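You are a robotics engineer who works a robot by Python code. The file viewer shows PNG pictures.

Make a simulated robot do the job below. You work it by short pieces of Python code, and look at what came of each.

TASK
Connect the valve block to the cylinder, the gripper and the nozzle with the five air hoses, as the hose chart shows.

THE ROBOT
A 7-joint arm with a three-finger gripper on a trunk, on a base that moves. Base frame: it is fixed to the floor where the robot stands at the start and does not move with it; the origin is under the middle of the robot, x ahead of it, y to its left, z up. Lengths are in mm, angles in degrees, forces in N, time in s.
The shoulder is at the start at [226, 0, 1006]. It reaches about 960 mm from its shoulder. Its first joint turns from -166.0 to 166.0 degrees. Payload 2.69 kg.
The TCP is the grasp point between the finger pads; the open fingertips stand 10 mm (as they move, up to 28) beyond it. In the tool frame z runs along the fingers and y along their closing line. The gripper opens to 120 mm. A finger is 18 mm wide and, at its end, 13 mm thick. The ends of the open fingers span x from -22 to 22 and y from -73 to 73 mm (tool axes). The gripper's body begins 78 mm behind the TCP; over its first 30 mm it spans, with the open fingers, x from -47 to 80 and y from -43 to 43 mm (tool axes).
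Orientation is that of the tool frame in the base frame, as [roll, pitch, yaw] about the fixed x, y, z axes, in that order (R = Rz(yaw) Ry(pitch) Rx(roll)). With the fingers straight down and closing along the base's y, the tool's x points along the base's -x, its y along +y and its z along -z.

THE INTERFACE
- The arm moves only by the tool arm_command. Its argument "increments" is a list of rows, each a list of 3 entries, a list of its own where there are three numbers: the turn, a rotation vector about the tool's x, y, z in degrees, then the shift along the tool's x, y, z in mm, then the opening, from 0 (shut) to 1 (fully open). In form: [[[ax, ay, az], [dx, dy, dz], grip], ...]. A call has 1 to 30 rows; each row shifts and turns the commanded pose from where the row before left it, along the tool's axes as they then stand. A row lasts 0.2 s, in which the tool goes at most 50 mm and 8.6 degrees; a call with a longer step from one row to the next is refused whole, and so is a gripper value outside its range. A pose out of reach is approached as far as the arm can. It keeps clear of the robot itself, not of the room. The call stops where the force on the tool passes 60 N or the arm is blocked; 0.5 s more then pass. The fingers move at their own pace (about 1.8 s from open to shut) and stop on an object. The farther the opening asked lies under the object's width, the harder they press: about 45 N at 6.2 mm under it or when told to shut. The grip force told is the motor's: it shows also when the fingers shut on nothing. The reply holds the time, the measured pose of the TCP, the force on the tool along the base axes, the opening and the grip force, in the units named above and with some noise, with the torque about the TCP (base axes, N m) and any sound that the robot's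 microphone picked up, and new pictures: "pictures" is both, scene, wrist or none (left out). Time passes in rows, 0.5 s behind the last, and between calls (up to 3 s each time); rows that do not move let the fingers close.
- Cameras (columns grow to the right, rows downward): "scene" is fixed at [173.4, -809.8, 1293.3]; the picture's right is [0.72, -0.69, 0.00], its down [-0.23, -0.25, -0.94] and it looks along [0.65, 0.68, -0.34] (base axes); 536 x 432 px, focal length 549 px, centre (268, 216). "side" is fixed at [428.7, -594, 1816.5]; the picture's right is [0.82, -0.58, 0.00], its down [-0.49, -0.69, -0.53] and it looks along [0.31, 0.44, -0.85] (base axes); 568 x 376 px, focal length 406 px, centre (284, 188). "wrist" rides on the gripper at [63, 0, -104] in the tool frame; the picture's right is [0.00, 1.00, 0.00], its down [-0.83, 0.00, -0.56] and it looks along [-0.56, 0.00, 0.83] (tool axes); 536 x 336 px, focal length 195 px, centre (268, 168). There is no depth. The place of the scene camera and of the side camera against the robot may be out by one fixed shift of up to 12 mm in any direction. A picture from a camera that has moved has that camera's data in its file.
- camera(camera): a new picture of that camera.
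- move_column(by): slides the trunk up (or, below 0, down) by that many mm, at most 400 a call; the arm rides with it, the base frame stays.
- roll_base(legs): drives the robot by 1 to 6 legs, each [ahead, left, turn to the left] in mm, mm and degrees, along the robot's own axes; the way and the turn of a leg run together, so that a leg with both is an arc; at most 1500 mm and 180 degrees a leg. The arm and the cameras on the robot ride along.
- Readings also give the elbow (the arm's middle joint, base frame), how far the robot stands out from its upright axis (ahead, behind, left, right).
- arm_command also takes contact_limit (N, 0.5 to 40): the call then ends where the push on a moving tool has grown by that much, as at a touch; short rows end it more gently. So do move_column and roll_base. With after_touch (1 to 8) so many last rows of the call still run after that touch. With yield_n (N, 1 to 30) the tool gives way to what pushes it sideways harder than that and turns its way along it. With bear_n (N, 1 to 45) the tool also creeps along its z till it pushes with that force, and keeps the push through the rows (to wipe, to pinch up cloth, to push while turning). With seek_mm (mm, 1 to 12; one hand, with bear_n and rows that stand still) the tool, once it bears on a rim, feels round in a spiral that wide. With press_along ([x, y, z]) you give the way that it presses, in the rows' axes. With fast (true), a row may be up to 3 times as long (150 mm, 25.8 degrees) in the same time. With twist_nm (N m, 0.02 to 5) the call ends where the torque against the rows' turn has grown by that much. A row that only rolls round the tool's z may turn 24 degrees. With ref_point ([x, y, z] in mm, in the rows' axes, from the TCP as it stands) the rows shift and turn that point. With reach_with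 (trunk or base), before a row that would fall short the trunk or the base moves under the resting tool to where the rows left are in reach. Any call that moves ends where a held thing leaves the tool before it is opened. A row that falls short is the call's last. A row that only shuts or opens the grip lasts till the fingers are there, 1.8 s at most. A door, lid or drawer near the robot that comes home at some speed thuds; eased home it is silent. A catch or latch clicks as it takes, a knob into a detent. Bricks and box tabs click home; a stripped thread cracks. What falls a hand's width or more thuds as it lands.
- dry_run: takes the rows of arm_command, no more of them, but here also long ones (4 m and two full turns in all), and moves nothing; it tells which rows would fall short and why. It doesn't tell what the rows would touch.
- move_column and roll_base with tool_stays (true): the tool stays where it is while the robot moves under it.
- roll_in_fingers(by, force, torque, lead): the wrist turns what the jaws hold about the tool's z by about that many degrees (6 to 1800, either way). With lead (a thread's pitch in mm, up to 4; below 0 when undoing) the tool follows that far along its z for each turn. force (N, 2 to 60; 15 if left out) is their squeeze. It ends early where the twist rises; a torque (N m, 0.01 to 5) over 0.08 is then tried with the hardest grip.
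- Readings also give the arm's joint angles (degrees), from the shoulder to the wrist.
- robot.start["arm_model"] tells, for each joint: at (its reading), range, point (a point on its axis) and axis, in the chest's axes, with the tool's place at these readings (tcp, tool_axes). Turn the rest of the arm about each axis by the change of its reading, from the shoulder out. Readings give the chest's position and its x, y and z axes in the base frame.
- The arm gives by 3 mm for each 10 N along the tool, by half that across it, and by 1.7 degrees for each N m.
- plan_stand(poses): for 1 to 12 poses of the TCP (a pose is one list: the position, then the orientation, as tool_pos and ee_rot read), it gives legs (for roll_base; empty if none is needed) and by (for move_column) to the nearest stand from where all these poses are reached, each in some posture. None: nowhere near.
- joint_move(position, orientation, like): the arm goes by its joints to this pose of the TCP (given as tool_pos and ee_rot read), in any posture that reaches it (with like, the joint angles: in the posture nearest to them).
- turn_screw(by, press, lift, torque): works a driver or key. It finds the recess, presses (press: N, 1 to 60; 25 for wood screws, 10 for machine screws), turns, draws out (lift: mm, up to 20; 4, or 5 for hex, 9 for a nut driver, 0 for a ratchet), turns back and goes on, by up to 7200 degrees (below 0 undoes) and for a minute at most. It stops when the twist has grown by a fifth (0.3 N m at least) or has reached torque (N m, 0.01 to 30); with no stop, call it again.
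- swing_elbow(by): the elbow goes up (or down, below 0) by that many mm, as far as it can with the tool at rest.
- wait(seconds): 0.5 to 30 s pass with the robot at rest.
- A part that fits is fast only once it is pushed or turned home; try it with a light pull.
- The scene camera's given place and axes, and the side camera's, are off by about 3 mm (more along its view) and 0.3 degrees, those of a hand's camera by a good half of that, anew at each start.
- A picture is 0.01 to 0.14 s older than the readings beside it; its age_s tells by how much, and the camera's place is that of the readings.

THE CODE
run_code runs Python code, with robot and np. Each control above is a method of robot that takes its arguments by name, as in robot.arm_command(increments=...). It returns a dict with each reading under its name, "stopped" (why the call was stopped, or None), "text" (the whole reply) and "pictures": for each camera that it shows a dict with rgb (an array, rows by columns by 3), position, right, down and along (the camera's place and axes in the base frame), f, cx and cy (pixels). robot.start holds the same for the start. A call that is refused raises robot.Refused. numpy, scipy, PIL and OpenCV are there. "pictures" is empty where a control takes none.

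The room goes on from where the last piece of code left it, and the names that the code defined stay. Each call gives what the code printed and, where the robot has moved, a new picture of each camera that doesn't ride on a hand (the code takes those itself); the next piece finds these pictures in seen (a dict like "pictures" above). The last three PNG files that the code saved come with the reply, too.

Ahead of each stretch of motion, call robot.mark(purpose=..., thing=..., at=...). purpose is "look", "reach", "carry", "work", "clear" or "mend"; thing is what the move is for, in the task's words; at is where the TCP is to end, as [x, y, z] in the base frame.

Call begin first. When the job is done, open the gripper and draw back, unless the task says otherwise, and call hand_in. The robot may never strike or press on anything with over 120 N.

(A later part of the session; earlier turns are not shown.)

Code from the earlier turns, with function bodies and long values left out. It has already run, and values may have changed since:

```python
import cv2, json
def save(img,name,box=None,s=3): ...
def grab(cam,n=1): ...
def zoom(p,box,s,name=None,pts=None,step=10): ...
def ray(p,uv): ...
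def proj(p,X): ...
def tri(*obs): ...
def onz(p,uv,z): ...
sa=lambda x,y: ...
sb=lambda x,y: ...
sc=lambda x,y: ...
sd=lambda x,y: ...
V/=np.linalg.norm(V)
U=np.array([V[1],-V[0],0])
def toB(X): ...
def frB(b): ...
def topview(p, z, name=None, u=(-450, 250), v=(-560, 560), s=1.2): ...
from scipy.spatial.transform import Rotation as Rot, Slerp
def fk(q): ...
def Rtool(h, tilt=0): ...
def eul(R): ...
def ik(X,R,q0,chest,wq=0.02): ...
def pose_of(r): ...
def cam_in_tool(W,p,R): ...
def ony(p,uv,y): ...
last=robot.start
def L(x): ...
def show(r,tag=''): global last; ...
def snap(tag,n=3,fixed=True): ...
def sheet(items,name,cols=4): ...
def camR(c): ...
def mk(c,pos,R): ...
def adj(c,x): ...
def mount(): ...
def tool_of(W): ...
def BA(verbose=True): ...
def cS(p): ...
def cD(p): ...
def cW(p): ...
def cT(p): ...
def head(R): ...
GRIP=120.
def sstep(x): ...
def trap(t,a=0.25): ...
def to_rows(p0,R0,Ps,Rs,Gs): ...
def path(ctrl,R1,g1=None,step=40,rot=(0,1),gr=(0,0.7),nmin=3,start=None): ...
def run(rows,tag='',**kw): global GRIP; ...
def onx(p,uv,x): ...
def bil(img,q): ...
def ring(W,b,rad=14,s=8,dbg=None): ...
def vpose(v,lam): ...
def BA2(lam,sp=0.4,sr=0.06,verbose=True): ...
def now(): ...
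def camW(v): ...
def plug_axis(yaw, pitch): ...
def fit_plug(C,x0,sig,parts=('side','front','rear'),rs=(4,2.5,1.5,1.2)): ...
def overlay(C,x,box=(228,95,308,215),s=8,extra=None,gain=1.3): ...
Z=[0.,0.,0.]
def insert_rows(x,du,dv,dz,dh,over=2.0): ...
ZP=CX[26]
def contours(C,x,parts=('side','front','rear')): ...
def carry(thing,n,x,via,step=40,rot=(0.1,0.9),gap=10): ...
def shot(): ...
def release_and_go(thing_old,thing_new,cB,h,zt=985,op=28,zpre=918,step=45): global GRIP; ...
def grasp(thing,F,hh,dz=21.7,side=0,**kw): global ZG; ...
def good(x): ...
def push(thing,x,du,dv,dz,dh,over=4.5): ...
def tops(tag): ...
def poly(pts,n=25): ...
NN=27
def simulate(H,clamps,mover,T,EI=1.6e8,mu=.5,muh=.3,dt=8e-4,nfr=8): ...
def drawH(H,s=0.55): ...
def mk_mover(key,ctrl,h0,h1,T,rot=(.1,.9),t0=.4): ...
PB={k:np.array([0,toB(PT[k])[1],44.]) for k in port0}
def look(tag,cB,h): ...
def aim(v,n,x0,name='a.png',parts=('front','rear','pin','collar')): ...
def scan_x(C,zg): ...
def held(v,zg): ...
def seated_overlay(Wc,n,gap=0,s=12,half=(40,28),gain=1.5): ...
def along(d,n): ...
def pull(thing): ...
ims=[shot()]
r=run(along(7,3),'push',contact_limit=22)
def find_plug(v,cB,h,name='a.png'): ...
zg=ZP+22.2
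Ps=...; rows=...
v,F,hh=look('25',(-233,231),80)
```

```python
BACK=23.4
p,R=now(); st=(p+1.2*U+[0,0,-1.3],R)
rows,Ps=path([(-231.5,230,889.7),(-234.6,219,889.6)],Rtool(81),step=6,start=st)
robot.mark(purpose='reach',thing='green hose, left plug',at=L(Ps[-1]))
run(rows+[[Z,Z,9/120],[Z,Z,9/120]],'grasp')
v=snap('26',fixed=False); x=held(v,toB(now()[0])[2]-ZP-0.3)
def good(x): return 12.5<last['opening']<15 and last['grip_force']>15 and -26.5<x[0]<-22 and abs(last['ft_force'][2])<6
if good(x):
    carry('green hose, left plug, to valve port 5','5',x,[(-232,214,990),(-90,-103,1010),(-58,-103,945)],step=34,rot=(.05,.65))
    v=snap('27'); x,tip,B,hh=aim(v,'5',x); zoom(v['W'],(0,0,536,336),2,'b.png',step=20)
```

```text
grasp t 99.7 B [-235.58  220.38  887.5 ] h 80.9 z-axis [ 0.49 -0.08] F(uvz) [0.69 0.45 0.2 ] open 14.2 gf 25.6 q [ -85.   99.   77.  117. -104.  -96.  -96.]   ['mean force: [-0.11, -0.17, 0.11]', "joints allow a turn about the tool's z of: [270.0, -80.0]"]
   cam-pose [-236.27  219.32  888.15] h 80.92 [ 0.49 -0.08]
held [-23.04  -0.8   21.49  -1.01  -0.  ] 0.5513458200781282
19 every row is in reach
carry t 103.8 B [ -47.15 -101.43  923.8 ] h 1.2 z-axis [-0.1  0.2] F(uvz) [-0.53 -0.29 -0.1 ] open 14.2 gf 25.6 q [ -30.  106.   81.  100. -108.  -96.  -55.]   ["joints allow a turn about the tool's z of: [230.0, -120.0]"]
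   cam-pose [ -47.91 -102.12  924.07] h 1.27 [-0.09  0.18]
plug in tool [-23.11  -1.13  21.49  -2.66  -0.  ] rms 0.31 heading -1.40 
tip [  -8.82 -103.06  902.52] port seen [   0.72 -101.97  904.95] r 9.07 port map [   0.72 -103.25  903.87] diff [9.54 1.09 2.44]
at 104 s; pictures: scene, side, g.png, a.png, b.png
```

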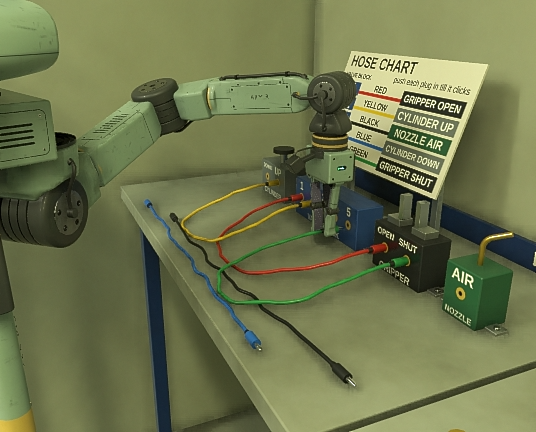

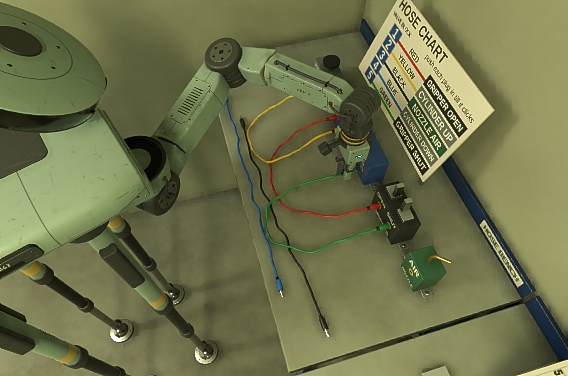

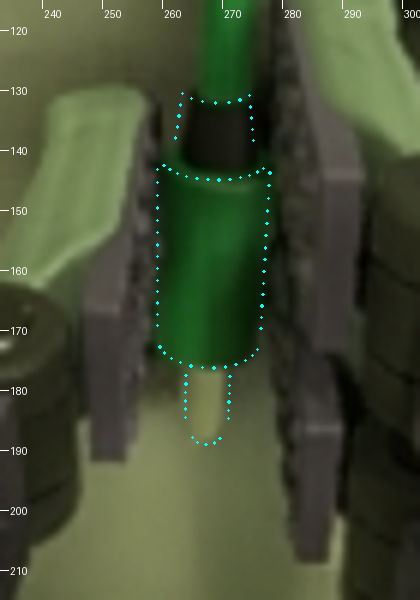

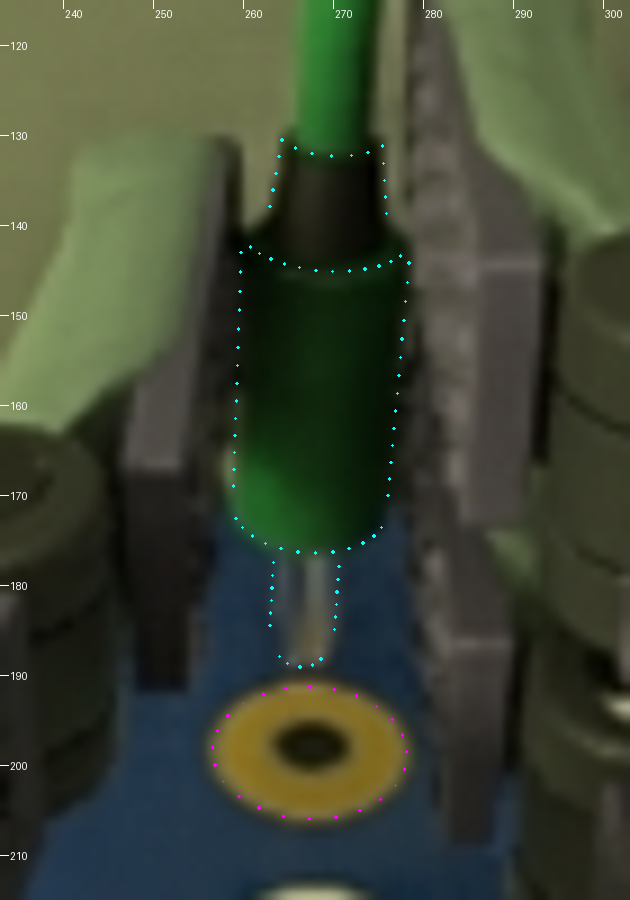

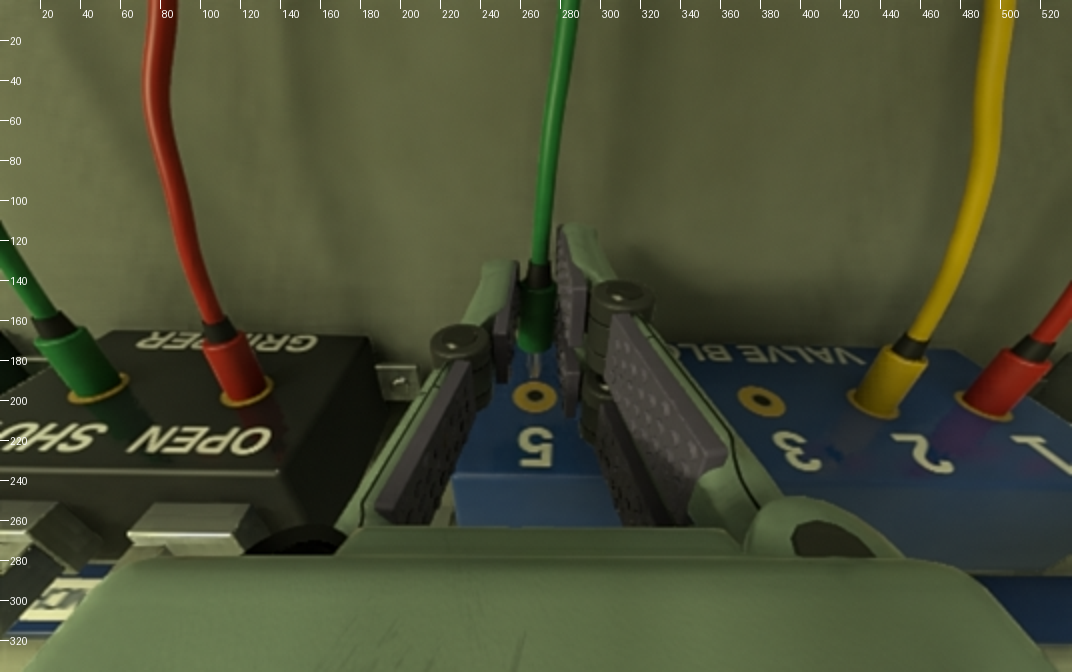

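```python
def insert_rows(x,du,dv,dz,dh,over=2.0,tilt=0.7):
    p0,R0=now(); tipT=x[:3]+16*plug_axis(x[3],x[4]); t0=p0+R0@tipT; dt=np.radians(tilt)-R0[:,2]@U
    tot=du+16+over; n=int(np.ceil((tot-4)/3.4)); us=np.r_[1.5,4,np.linspace(4,tot,n+1)[1:]]; fr=np.r_[.55,1,np.ones(n)]
    Rs=[Rot.from_rotvec(-V*dt*a).as_matrix()@Rot.from_euler('z',dh*a,degrees=True).as_matrix()@R0 for a in fr]
    Ps=[t0+U*u+(V*dv+np.array([0,0,dz]))*a-R@tipT for u,a,R in zip(us,fr,Rs)]
    assert abs(np.degrees(Rs[-1][:,2]@U)-tilt)<.1
    return to_rows(p0,R0,Ps,Rs,[GRIP]*len(Ps)),Ps
ok=push('green hose plug into valve port 5',x,9.7,1.0,2.0,1.0,over=5.2)
v=tops('28')
```

```text
insert t 106.3 B [ -22.76 -102.14  927.1 ] h 1.7 z-axis [-0.5   0.08] F(uvz) [-18.79   0.44   2.1 ] open 14.2 gf 25.6 q [ -26.  106.   82.   94. -107.  -98.  -52.]   ["joints allow a turn about the tool's z of: [220.0, -120.0]", 'heard: snap']
   cam-pose [ -23.12 -102.48  926.47] h 1.76 [-0.47  0.08]
pull t 107.0 B [ -21.9  -102.16  925.  ] h 2.1 z-axis [0.9  0.13] F(uvz) [ 4.68 -0.06  1.2 ] open 14.2 gf 25.4 q [ -27.  106.   81.   96. -106.  -96.  -54.]   ["joints allow a turn about the tool's z of: [220.0, -120.0]"]
   cam-pose [ -22.63 -102.59  925.64] h 2.09 [0.89 0.12]
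at 107 s; pictures: scene, side, a.png, b.png, c.png
```

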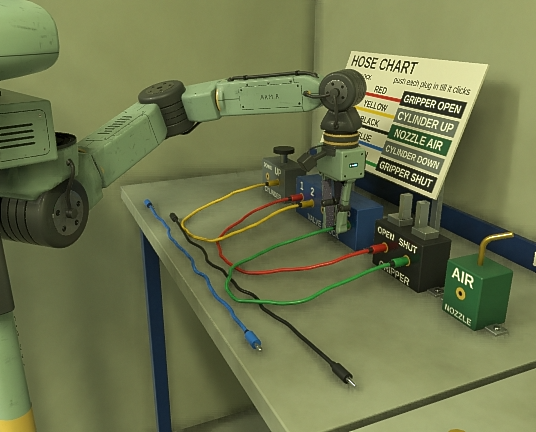

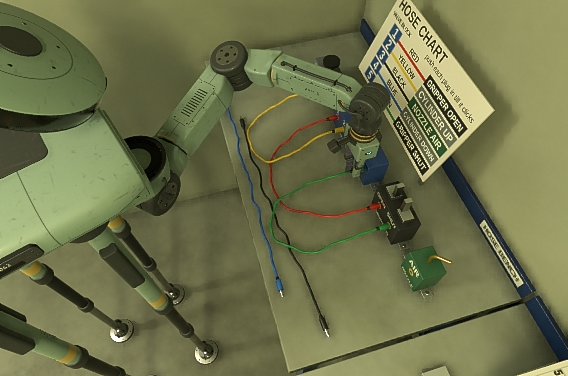

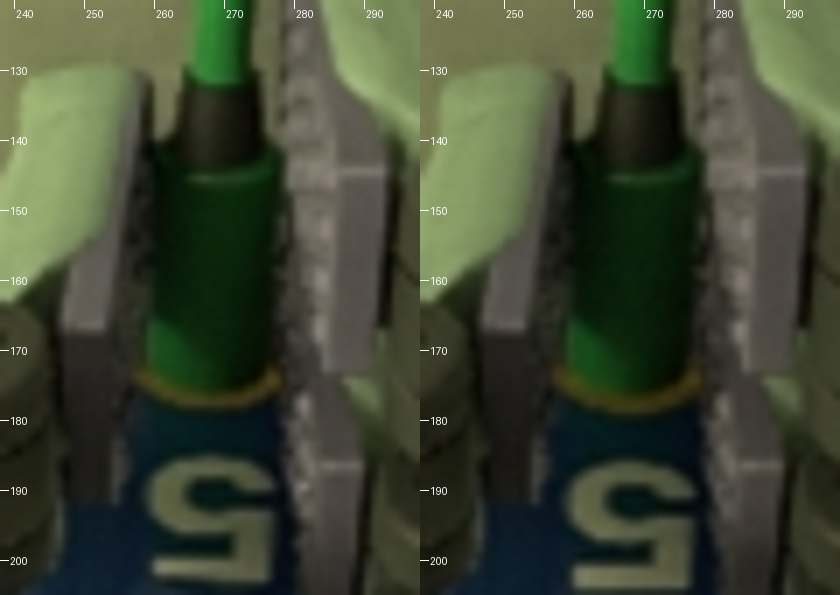

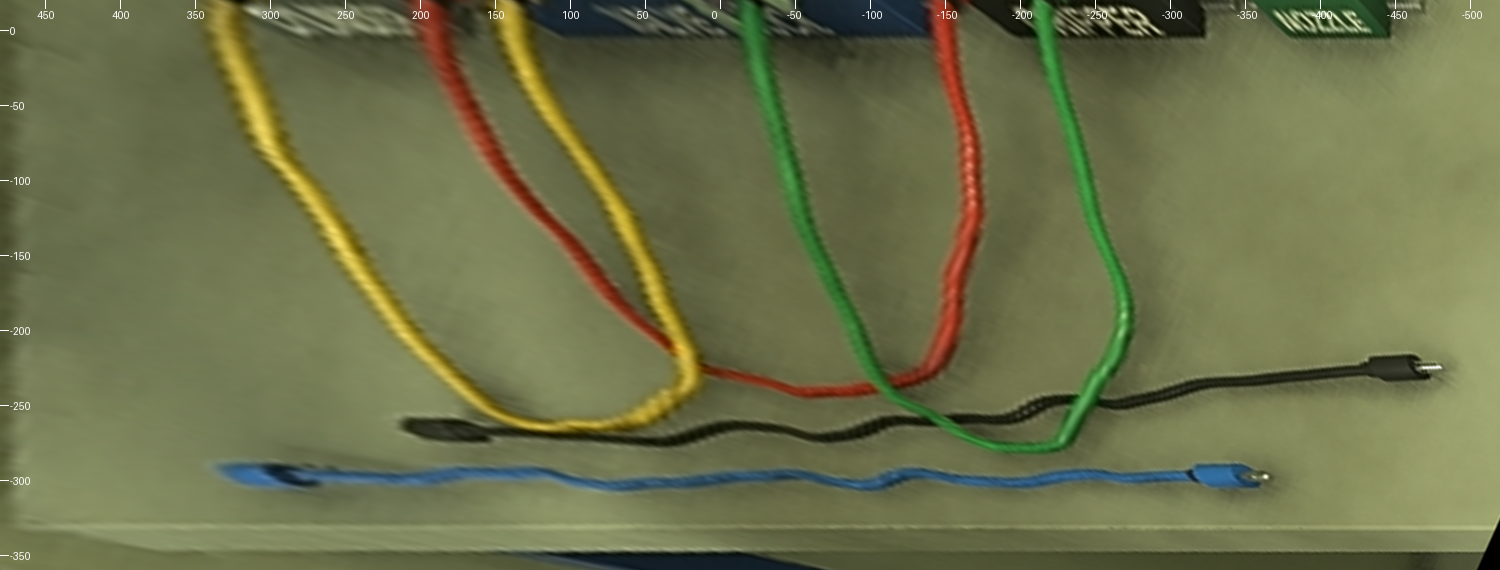

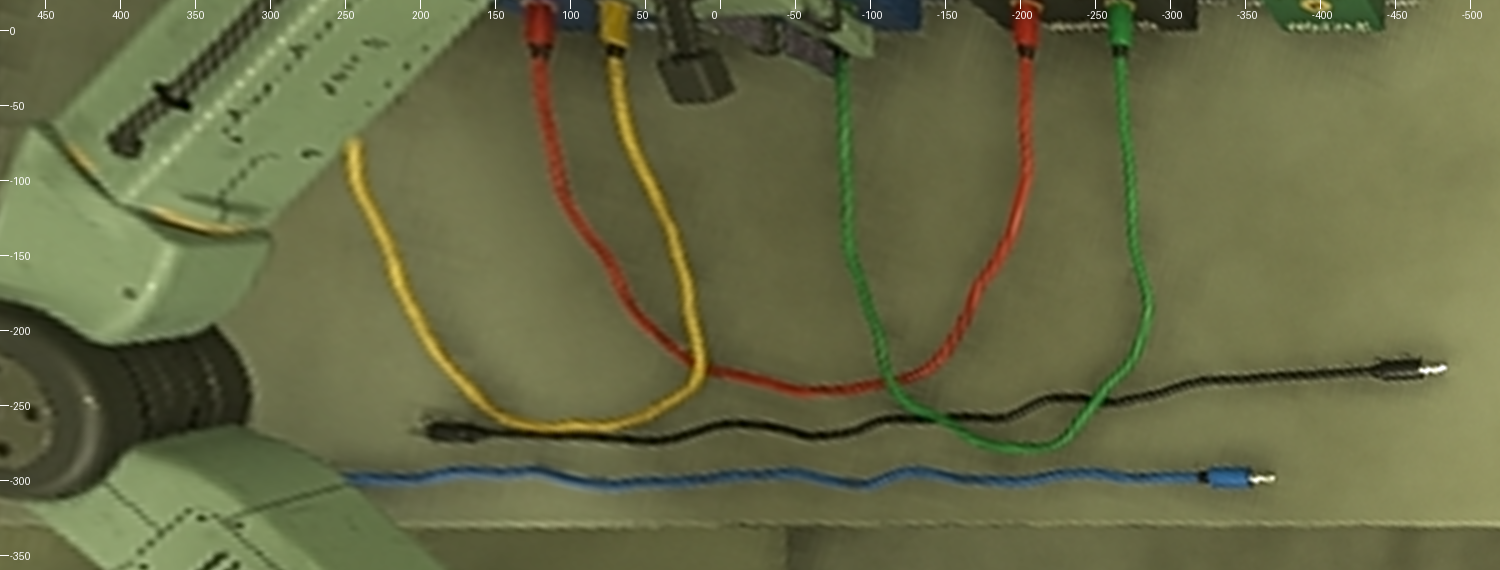

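```python
release_and_go('green hose plug in valve port 5','black hose, left plug',(-265,186),88,op=20,zt=980)
v,F,hh=look('29',(-267,180),88)
sheet([topview(camW(v),ZP,None,(-310,-210),(110,250),6),topview(cD(v['D']),ZP,None,(-310,-210),(110,250),6)],'c.png',1)
```

```text
17 every row is in reach
open t 108.1 B [ -23.7  -102.47  926.1 ] h 2.0 z-axis [0.9  0.03] F(uvz) [-0.76  0.37  0.4 ] open 27.5 gf 0.2 q [ -27.  106.   81.   96. -106.  -96.  -54.]   ['mean force: [0.39, -0.08, 0.12]', "joints allow a turn about the tool's z of: [220.0, -120.0]"]
   cam-pose [ -24.05 -102.68  926.58] h 2.04 [0.89 0.04]
pre t 111.8 B [-266.79  178.68  916.7 ] h 87.9 z-axis [-0.3  -0.09] F(uvz) [-0.94 -0.33  0.5 ] open 19.5 gf 0.1 q [ -89.  106.   73.  124. -113.  -95. -107.]   ["joints allow a turn about the tool's z of: [280.0, -40.0]"]
   cam-pose [-267.48  177.4   917.29] h 87.90 [-0.33 -0.05]
plug in tool [-14.71   0.35  50.91   0.71  -0.  ] rms 0.3 front B [-267.58  192.07  866.37] heading 88.61
tcp [-267.48  177.4   917.29]
at 112 s; pictures: scene, side, b.png, a.png, c.png
```

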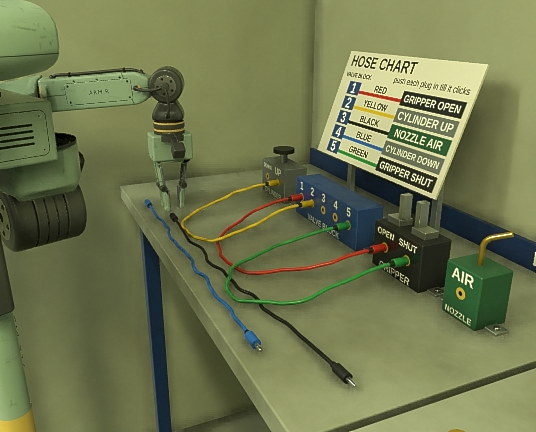

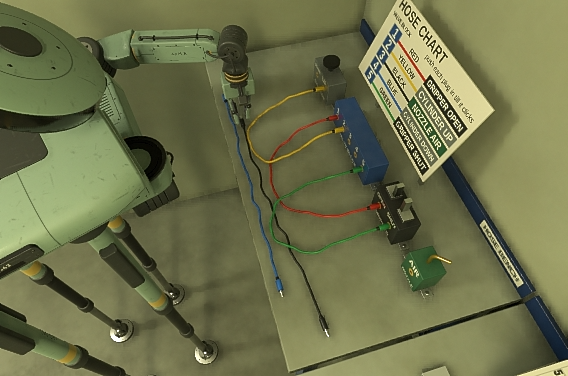

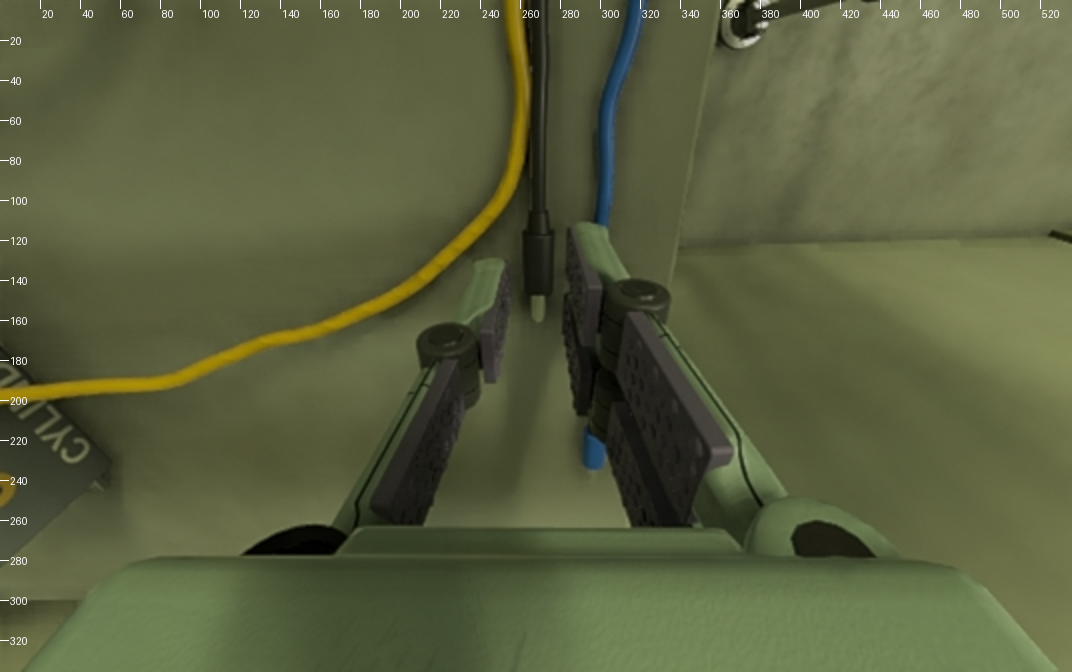

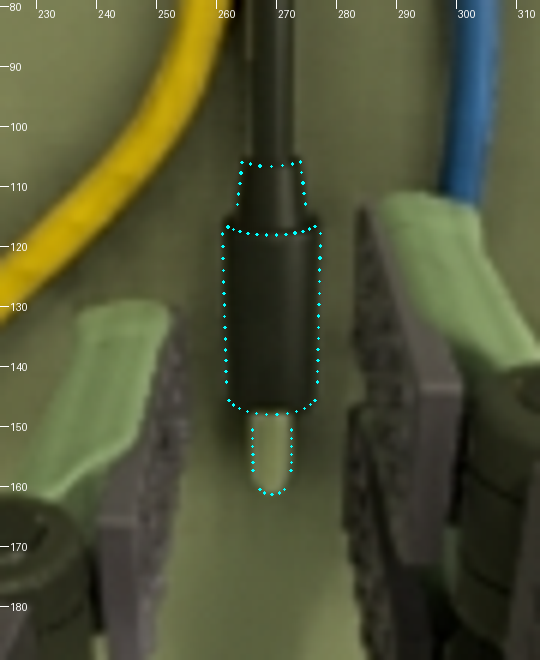

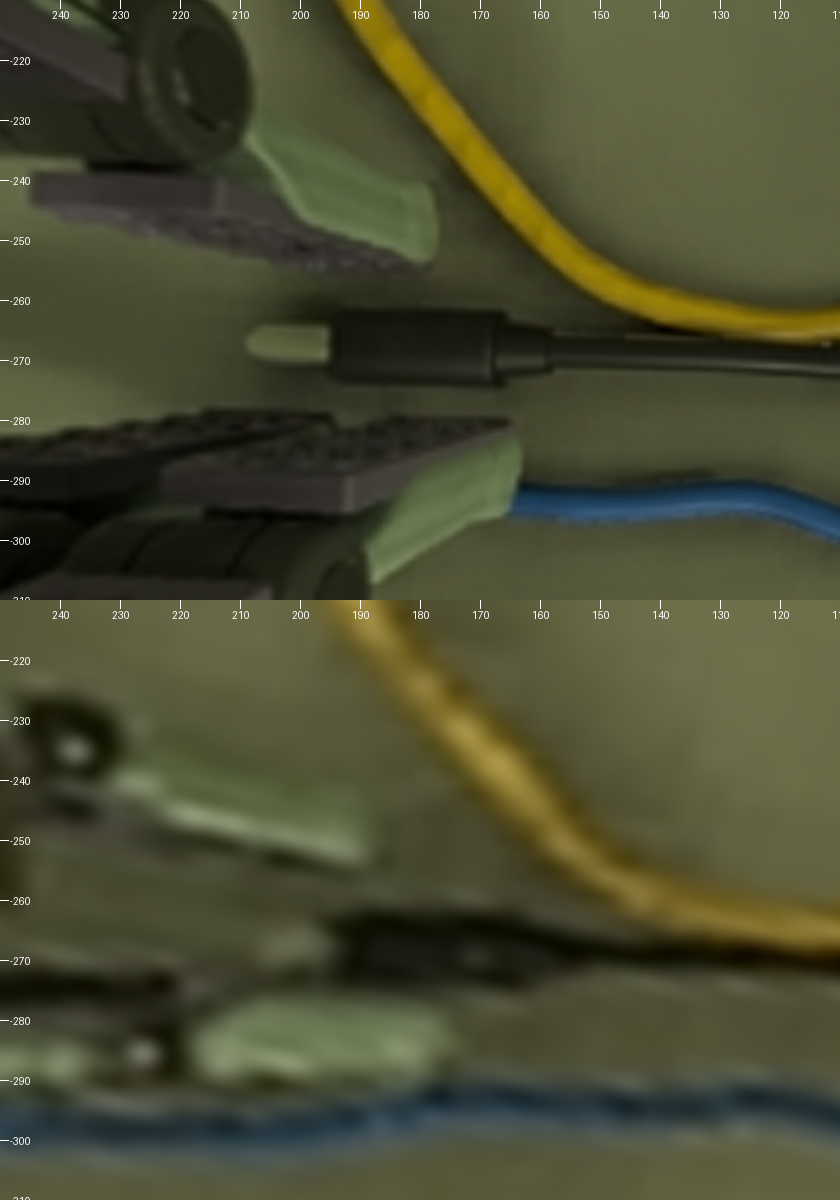

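```python
H={}
for k,pts in dict(red=[(0,89,44),(-26,89,44),(-110,85,26),(-185,55,8),(-225,10,3),(-241,-70,3),(-225,-138,3),(-170,-178,12),(-105,-212,28),(-26,-222,44),(0,-222,44)],
 yellow=[(0,213,44),(-26,213,44),(-110,212,28),(-200,194,8),(-255,150,3),(-263,80,3),(-225,12,9),(-150,12,18),(-90,30,30),(-26,41,44),(0,41,44)],
 green=[(0,-103,44),(-26,-103,44),(-140,-98,22),(-235,-115,9),(-258,-145,9),(-278,-215,7),(-247,-255,9),(-185,-286,10),(-100,-286,28),(-26,-282,44),(0,-282,44)],
 black=[(-267,192,6.5),(-268,166,6.5),(-272,40,3),(-267,-70,3),(-250,-220,3),(-226,-441,6.5),(-226,-467,6.5)],
 blue=[(-298,311,6.5),(-298,285,6.5),(-298,100,3),(-298,-100,3),(-298,-327,6.5),(-298,-353,6.5)]).items():
    H[k],ln=poly(pts,NN); print(k,round(ln))
cl={('red','L'):(PB['1'],0),('red','R'):(PB['OPEN'],0),('yellow','L'):(PB['UP'],0),('yellow','R'):(PB['2'],0),('green','L'):(PB['5'],0),('green','R'):(PB['SHUT'],0)}
def simmove(H,cl,key,port,zs,EI=2.6e8,mu=.35):
    P=H[key[0]]; f,b=(P[0],P[1]) if key[1]=='L' else (P[-1],P[-2]); a=(f-b)/np.linalg.norm(f-b); h=np.degrees(np.arctan2(a[1],a[0])); t=f-23*a; pv=PB[port][1]
    fr,um=simulate(H,cl,mk_mover(key,[(t[0],t[1],888.5),(t[0],t[1],zs[0]),(-90,pv,zs[1]),(-58,pv,zs[2]),(-47,pv,926)],h,0,3.4,(.05,.8)),5,nfr=3,EI=EI,mu=mu)
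    return fr[-1],{**cl,key:(PB[port],0)}
ims=[]
for seq in [[('black','L','3'),('black','R','AIR'),('blue','R','4'),('blue','L','DOWN')],[('black','L','3'),('black','R','AIR'),('blue','L','DOWN'),('blue','R','4')]]:
    H_,c_=H,cl; col=[]
    for a,e,pn in seq:
        H_,c_=simmove(H_,c_,(a,e),pn,(975,990,945) if pn in '34' else (930,935,928)); col.append(drawH(H_,.7))
    ims.append(col)
sheet([ims[j][i] for i in range(4) for j in range(2)],'a.png',2)
```

```text
red 658
yellow 656
green 659
black 662
blue 664
at 112 s; pictures: a.png
```

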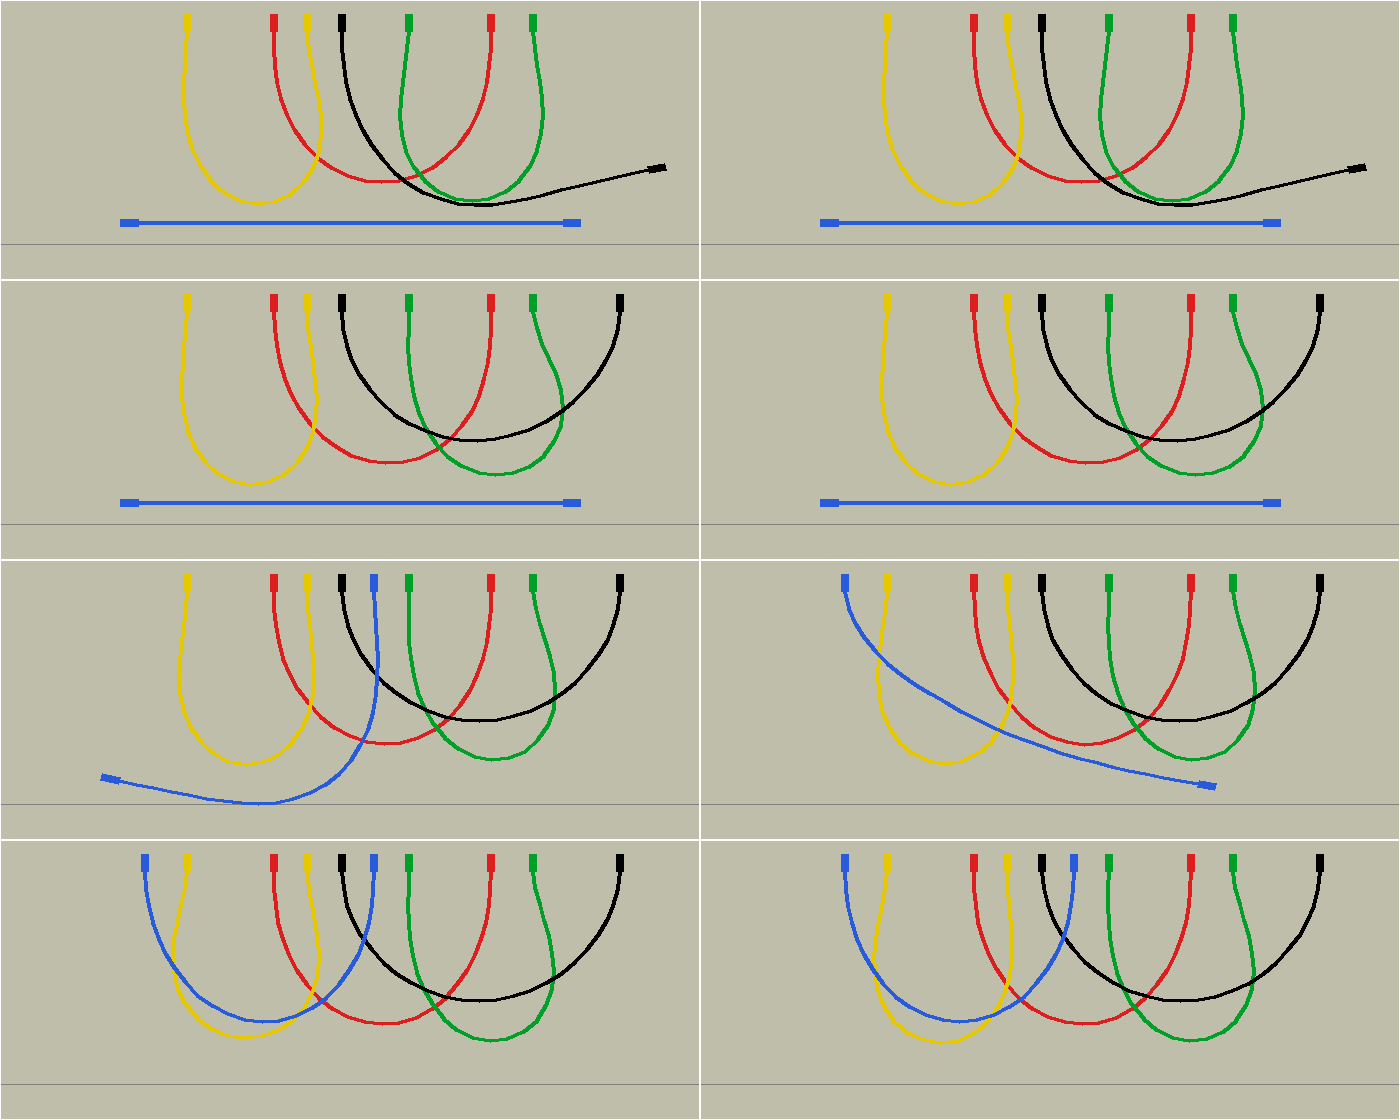

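```python
BACK=24.0
c,s=np.cos(np.radians(hh)),np.sin(np.radians(hh)); t=np.array([F[0]-BACK*c+0.3,F[1]-BACK*s,889.6]); a=np.array([c,s,0])
rows,Ps=path([t+12*a+[0,0,18],t+12*a+[0,0,6],t+11.5*a,t],Rtool(hh),step=7,rot=(0,.4))
robot.mark(purpose='reach',thing='black hose, left plug',at=L(Ps[-1]))
run(rows+[[Z,Z,GRIP/120],[Z,Z,9/120],[Z,Z,9/120]],'grasp')
v=snap('30',fixed=False); x=held(v,toB(now()[0])[2]-ZP-0.3)
if good(x):
    carry('black hose, left plug, to valve port 3','3',x,[(t[0],t[1],975),(-90,-7,990),(-58,-7,945)],step=34,rot=(.05,.8))
    v=snap('31'); x,tip,B,hh=aim(v,'3',x); zoom(v['W'],(0,0,536,336),2,'b.png',step=20)
```

```text
grasp t 114.6 B [-266.64  167.93  889.6 ] h 88.7 z-axis [0.  0.2] F(uvz) [ 0.06  0.44 -1.  ] open 13.9 gf 24.8 q [ -89.  104.   76.  128. -110.  -92. -110.]   ['mean force: [0.0, 0.03, -0.16]', "joints allow a turn about the tool's z of: [280.0, -50.0]"]
   cam-pose [-266.42  166.79  890.  ] h 88.68 [-0.01  0.14]
held [-23.95  -0.8   23.34  -1.     0.  ] 0.5562616726974215
17 every row is in reach
carry t 118.5 B [-49.69  -6.05 929.4 ] h 1.0 z-axis [0.1 0.2] F(uvz) [-0.82 -0.07  0.4 ] open 13.9 gf 25.5 q [ -40.  104.   78.  100. -105.  -99.  -44.]   ["joints allow a turn about the tool's z of: [210.0, -130.0]"]
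   cam-pose [-50.01  -6.06 928.84] h 0.95 [0.08 0.25]
plug in tool [-23.84  -1.25  23.34  -2.64   0.  ] rms 0.41 heading -1.69 
tip [-10.13  -7.29 905.55] port seen [  0.81  -6.35 903.73] r 9.14 port map [  0.81  -7.47 903.87] diff [10.94  0.93 -1.82]
at 119 s; pictures: scene, side, g.png, a.png, b.png
```

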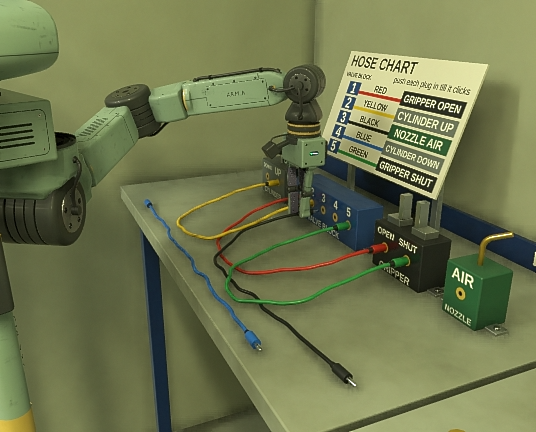

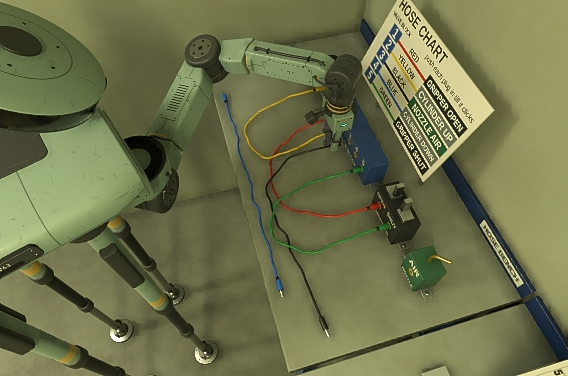

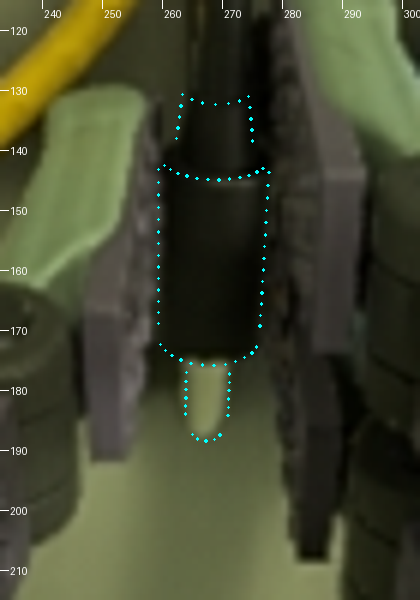

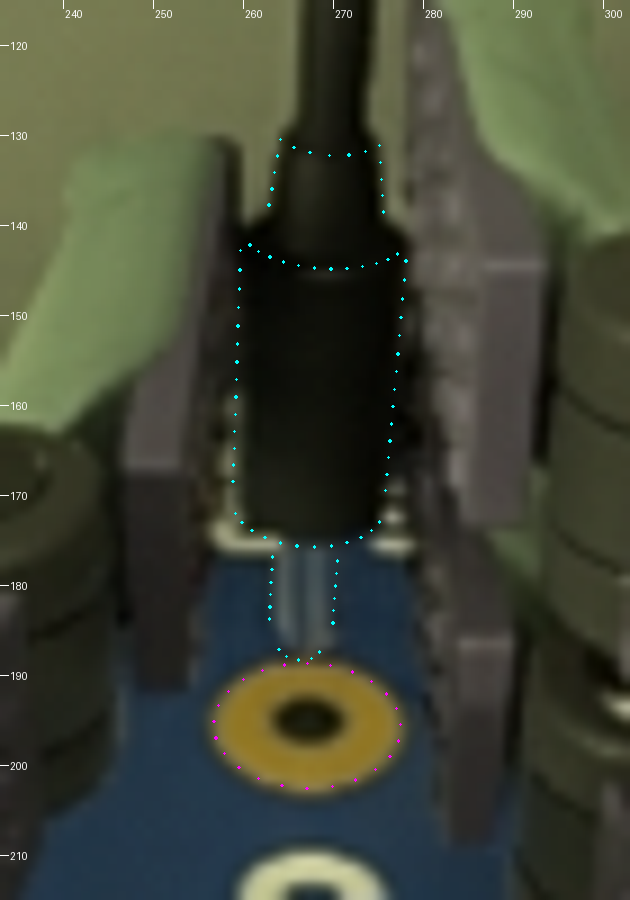

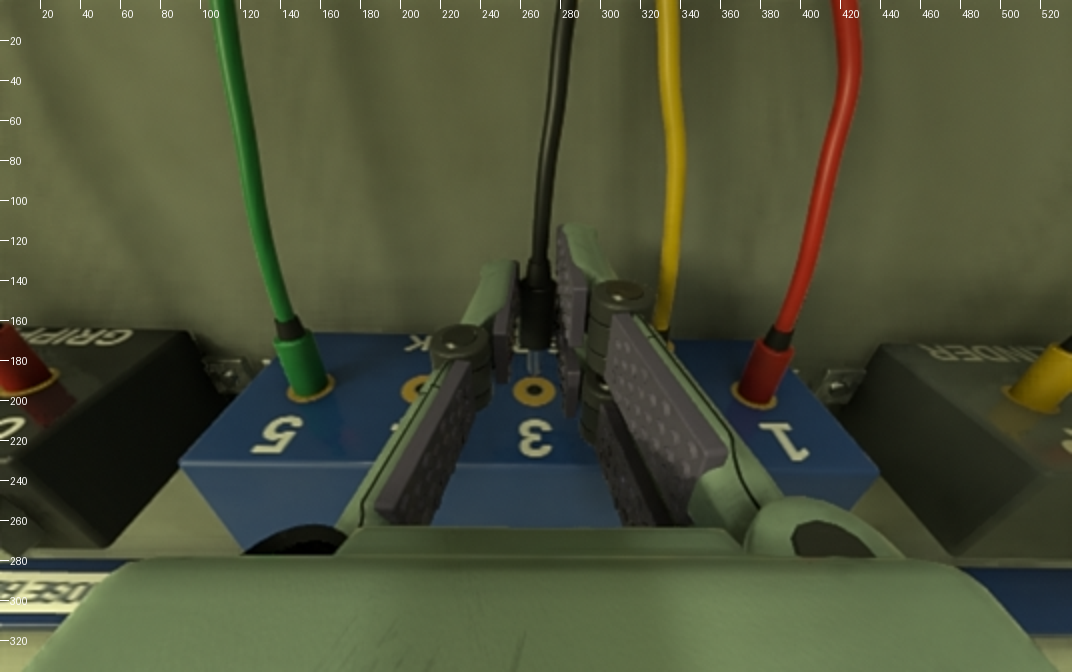

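```python
ok=push('black hose plug into valve port 3',x,10.9,0.7,-1.8,1.3,over=4.8)
v=tops('32')
```

```text
insert t 121.1 B [-23.08  -6.73 928.2 ] h 2.1 z-axis [-0.3  -0.01] F(uvz) [-17.46  -2.17   2.1 ] open 13.9 gf 25.3 q [ -36.  103.   79.   94. -104. -100.  -43.]   ["joints allow a turn about the tool's z of: [210.0, -130.0]", 'heard: snap']
   cam-pose [-23.72  -6.23 928.1 ] h 2.07 [-0.28 -0.07]
pull t 121.8 B [-23.15  -6.23 927.6 ] h 2.3 z-axis [1.1  0.04] F(uvz) [ 8.56 -1.46  1.6 ] open 13.9 gf 24.6 q [ -37.  103.   78.   95. -103.  -99.  -44.]   ["joints allow a turn about the tool's z of: [210.0, -130.0]"]
   cam-pose [-23.58  -6.92 928.05] h 2.33 [ 1.14 -0.  ]
at 122 s; pictures: scene, side, a.png, b.png, c.png
```

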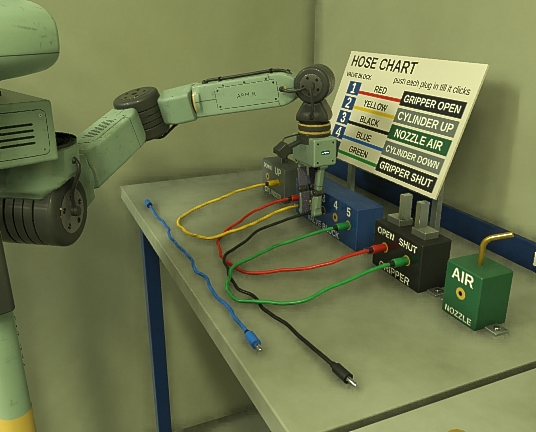

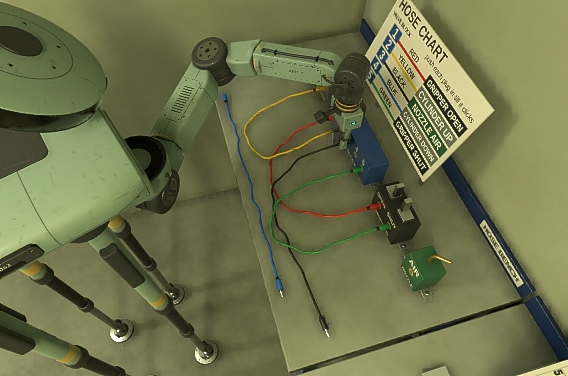

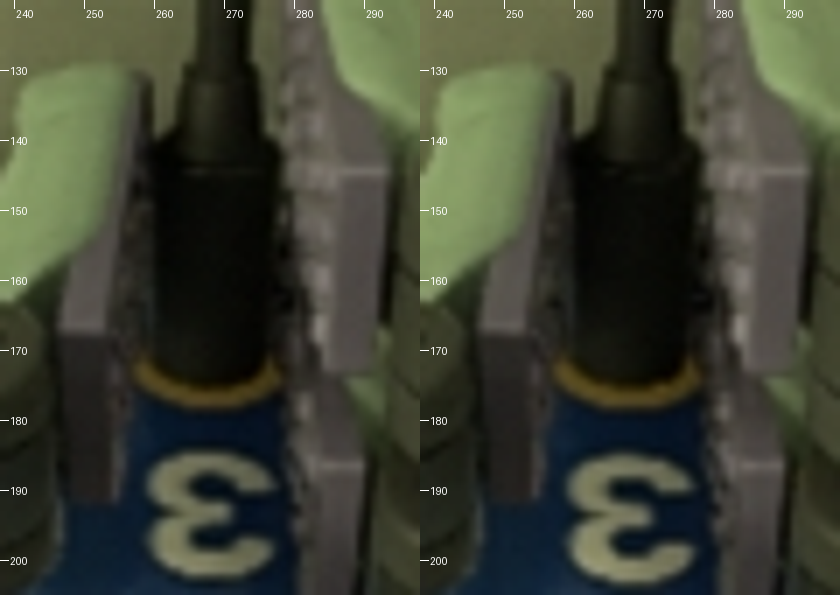

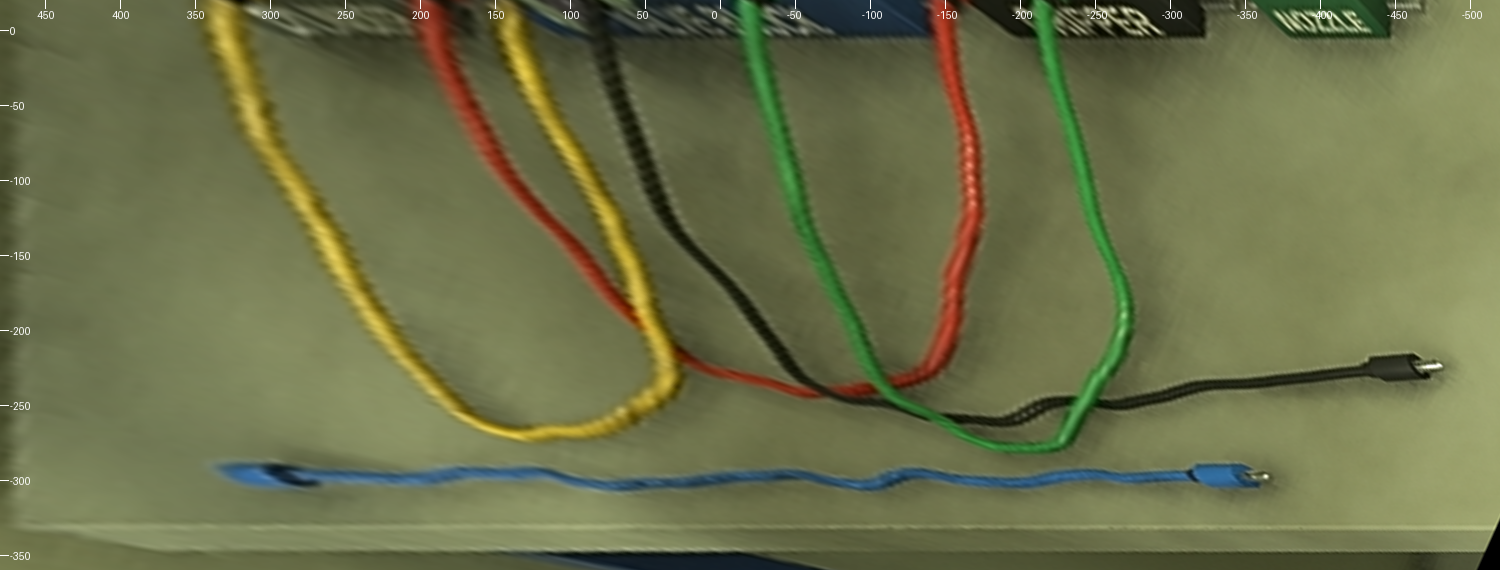

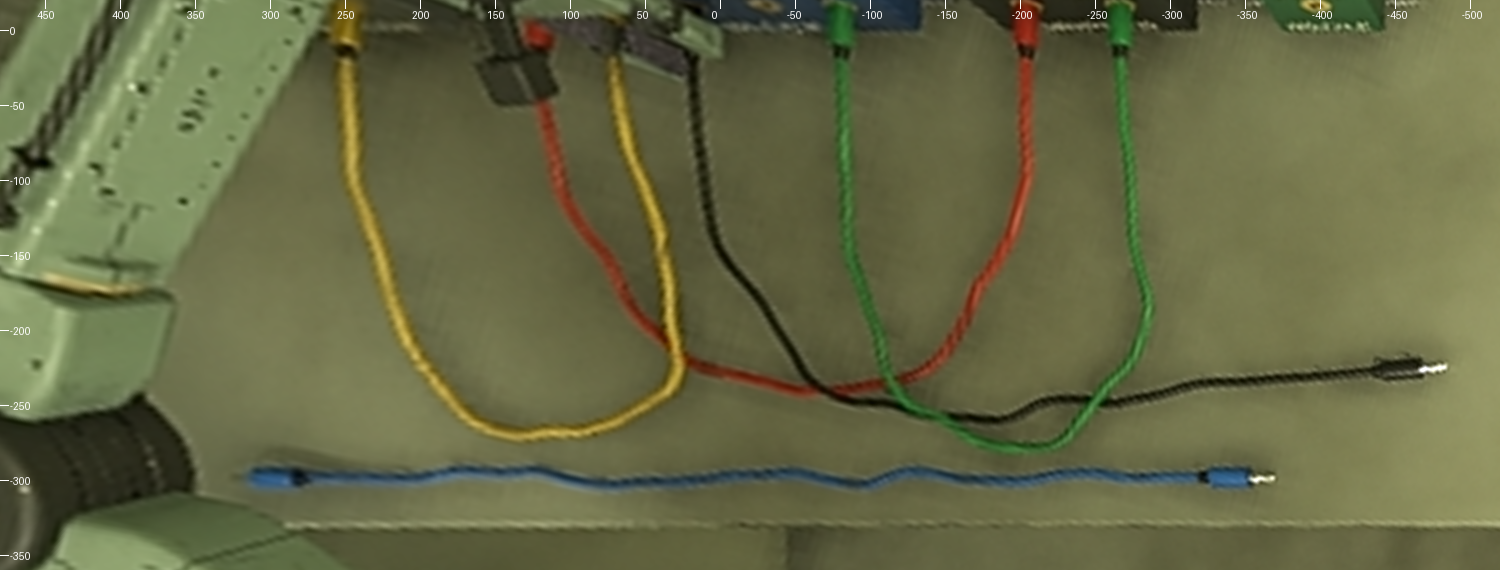

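```python
def pull(thing):
    fu=np.array(last['ft_force'])@U; d=float(np.clip((4.5-fu)/2.7,1.2,10))
    robot.mark(purpose='work',thing=thing+', light pull',at=L(now()[0]))
    return run(along(-d,2),'pull')
release_and_go('black hose plug in valve port 3','black hose, right plug',(-225,-452),-88,zt=980)
v,F,hh=look('33',(-225,-453),-88)
```

```text
17 every row is in reach
open t 123.0 B [-25.53  -5.47 926.5 ] h 2.2 z-axis [ 1.2  -0.05] F(uvz) [-0.37 -0.76  0.9 ] open 27.8 gf 0.1 q [ -37.  103.   78.   95. -103.  -99.  -44.]   ['mean force: [0.58, -0.57, -0.21]', "joints allow a turn about the tool's z of: [210.0, -130.0]"]
   cam-pose [-25.59  -6.48 927.39] h 2.27 [ 1.22 -0.08]
pre t 126.8 B [-225.21 -441.28  916.9 ] h -87.9 z-axis [-0.41  0.38] F(uvz) [ 0.03  0.22 -1.3 ] open 27.8 gf 0.0 q [  16.  103.   79.  102. -106.  -98.  -14.]   ["joints allow a turn about the tool's z of: [180.0, -160.0]"]
   cam-pose [-225.27 -442.3   916.98] h -87.86 [-0.41  0.38]
plug in tool [-25.99   0.01  50.46   1.84   0.  ] rms 0.26 front B [-224.66 -467.94  866.35] heading -86.02
tcp [-225.27 -442.3   916.98]
at 127 s; pictures: scene, side, b.png, a.png
```

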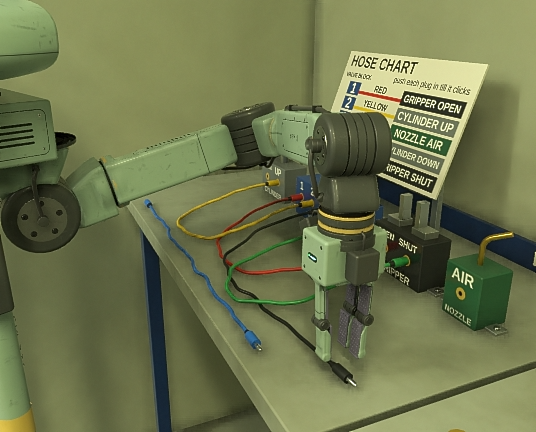

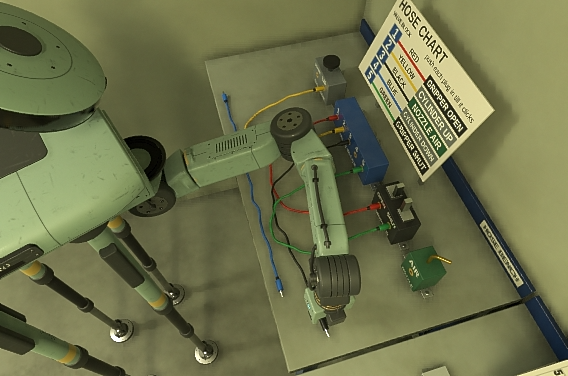

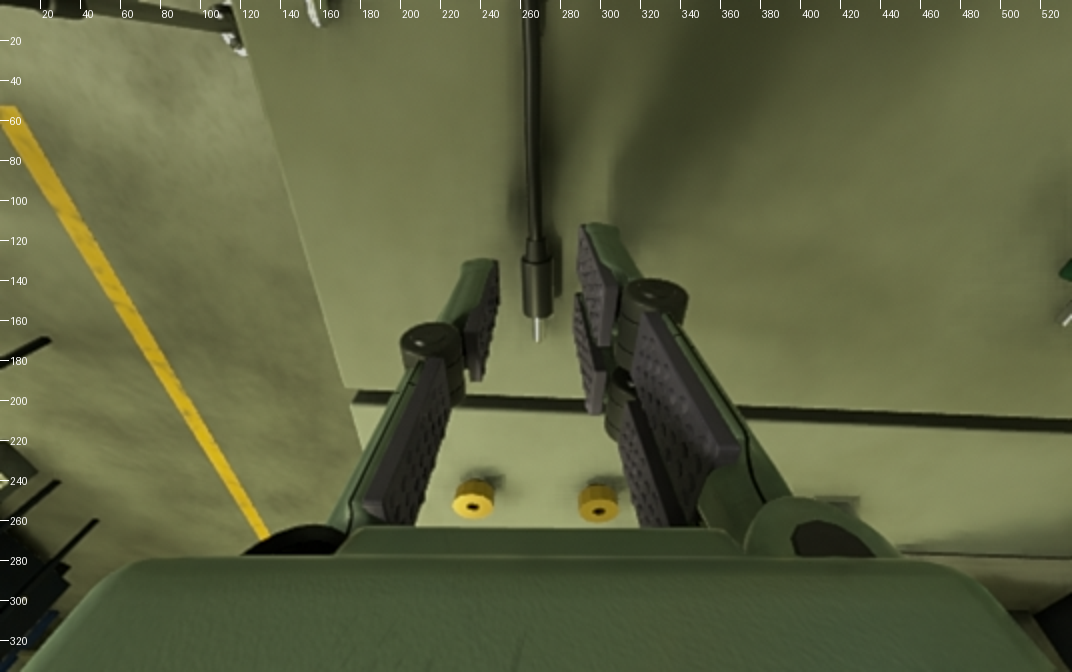

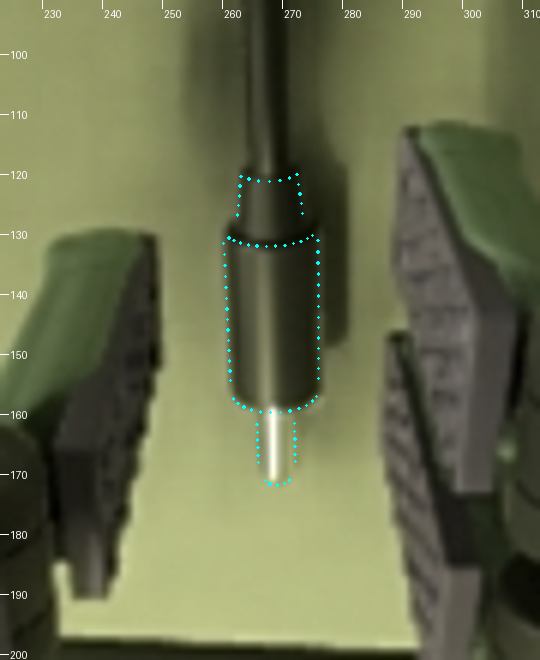

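```python
BACK=23.9
x=grasp('black hose, right plug',F,hh,dz=22.2)
if good(x):
    carry('black hose, right plug, to NOZZLE AIR','AIR',x,[(-224,-443,935),(-150,-410,945),(-85,-406.5,929)],step=32)
    v=snap('34'); x,tip,B,hh=aim(v,'AIR',x); zoom(v['W'],(0,0,536,336),2,'b.png',step=20)
```

```text
grasp t 129.2 B [-227.07 -444.15  887.9 ] h -86.1 z-axis [-0.19 -0.11] F(uvz) [-0.67  0.72  0.6 ] open 13.9 gf 26.1 q [  16.  102.   82.  104. -104.  -95.  -16.]   ['mean force: [0.33, -0.1, 0.1]', "joints allow a turn about the tool's z of: [190.0, -160.0]"]
   cam-pose [-227.1  -444.69  888.21] h -86.06 [-0.19 -0.12]
z at grasp 888.32419889323
held [-22.7   -0.79  21.96  -1.01   0.  ] 0.5504986310273228
16 every row is in reach
carry t 132.7 B [ -49.01 -405.06  927.3 ] h 0.8 z-axis [ 0.3 -0.3] F(uvz) [ 0.1  -0.28 -0.5 ] open 13.9 gf 25.7 q [  14.  108.   89.   76. -107.  -95.  -72.]   ["joints allow a turn about the tool's z of: [240.0, -100.0]"]
   cam-pose [ -49.66 -405.65  927.87] h 0.83 [ 0.27 -0.3 ]
plug in tool [-22.95  -0.8   21.97  -1.54   0.  ] rms 0.42 heading -0.71 
tip [ -10.6  -406.43  906.09] port seen [   0.52 -406.36  903.27] r 9.28 port map [   0.52 -406.69  903.82] diff [11.12  0.08 -2.82]
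at 133 s; pictures: scene, side, g.png, a.png, b.png
```

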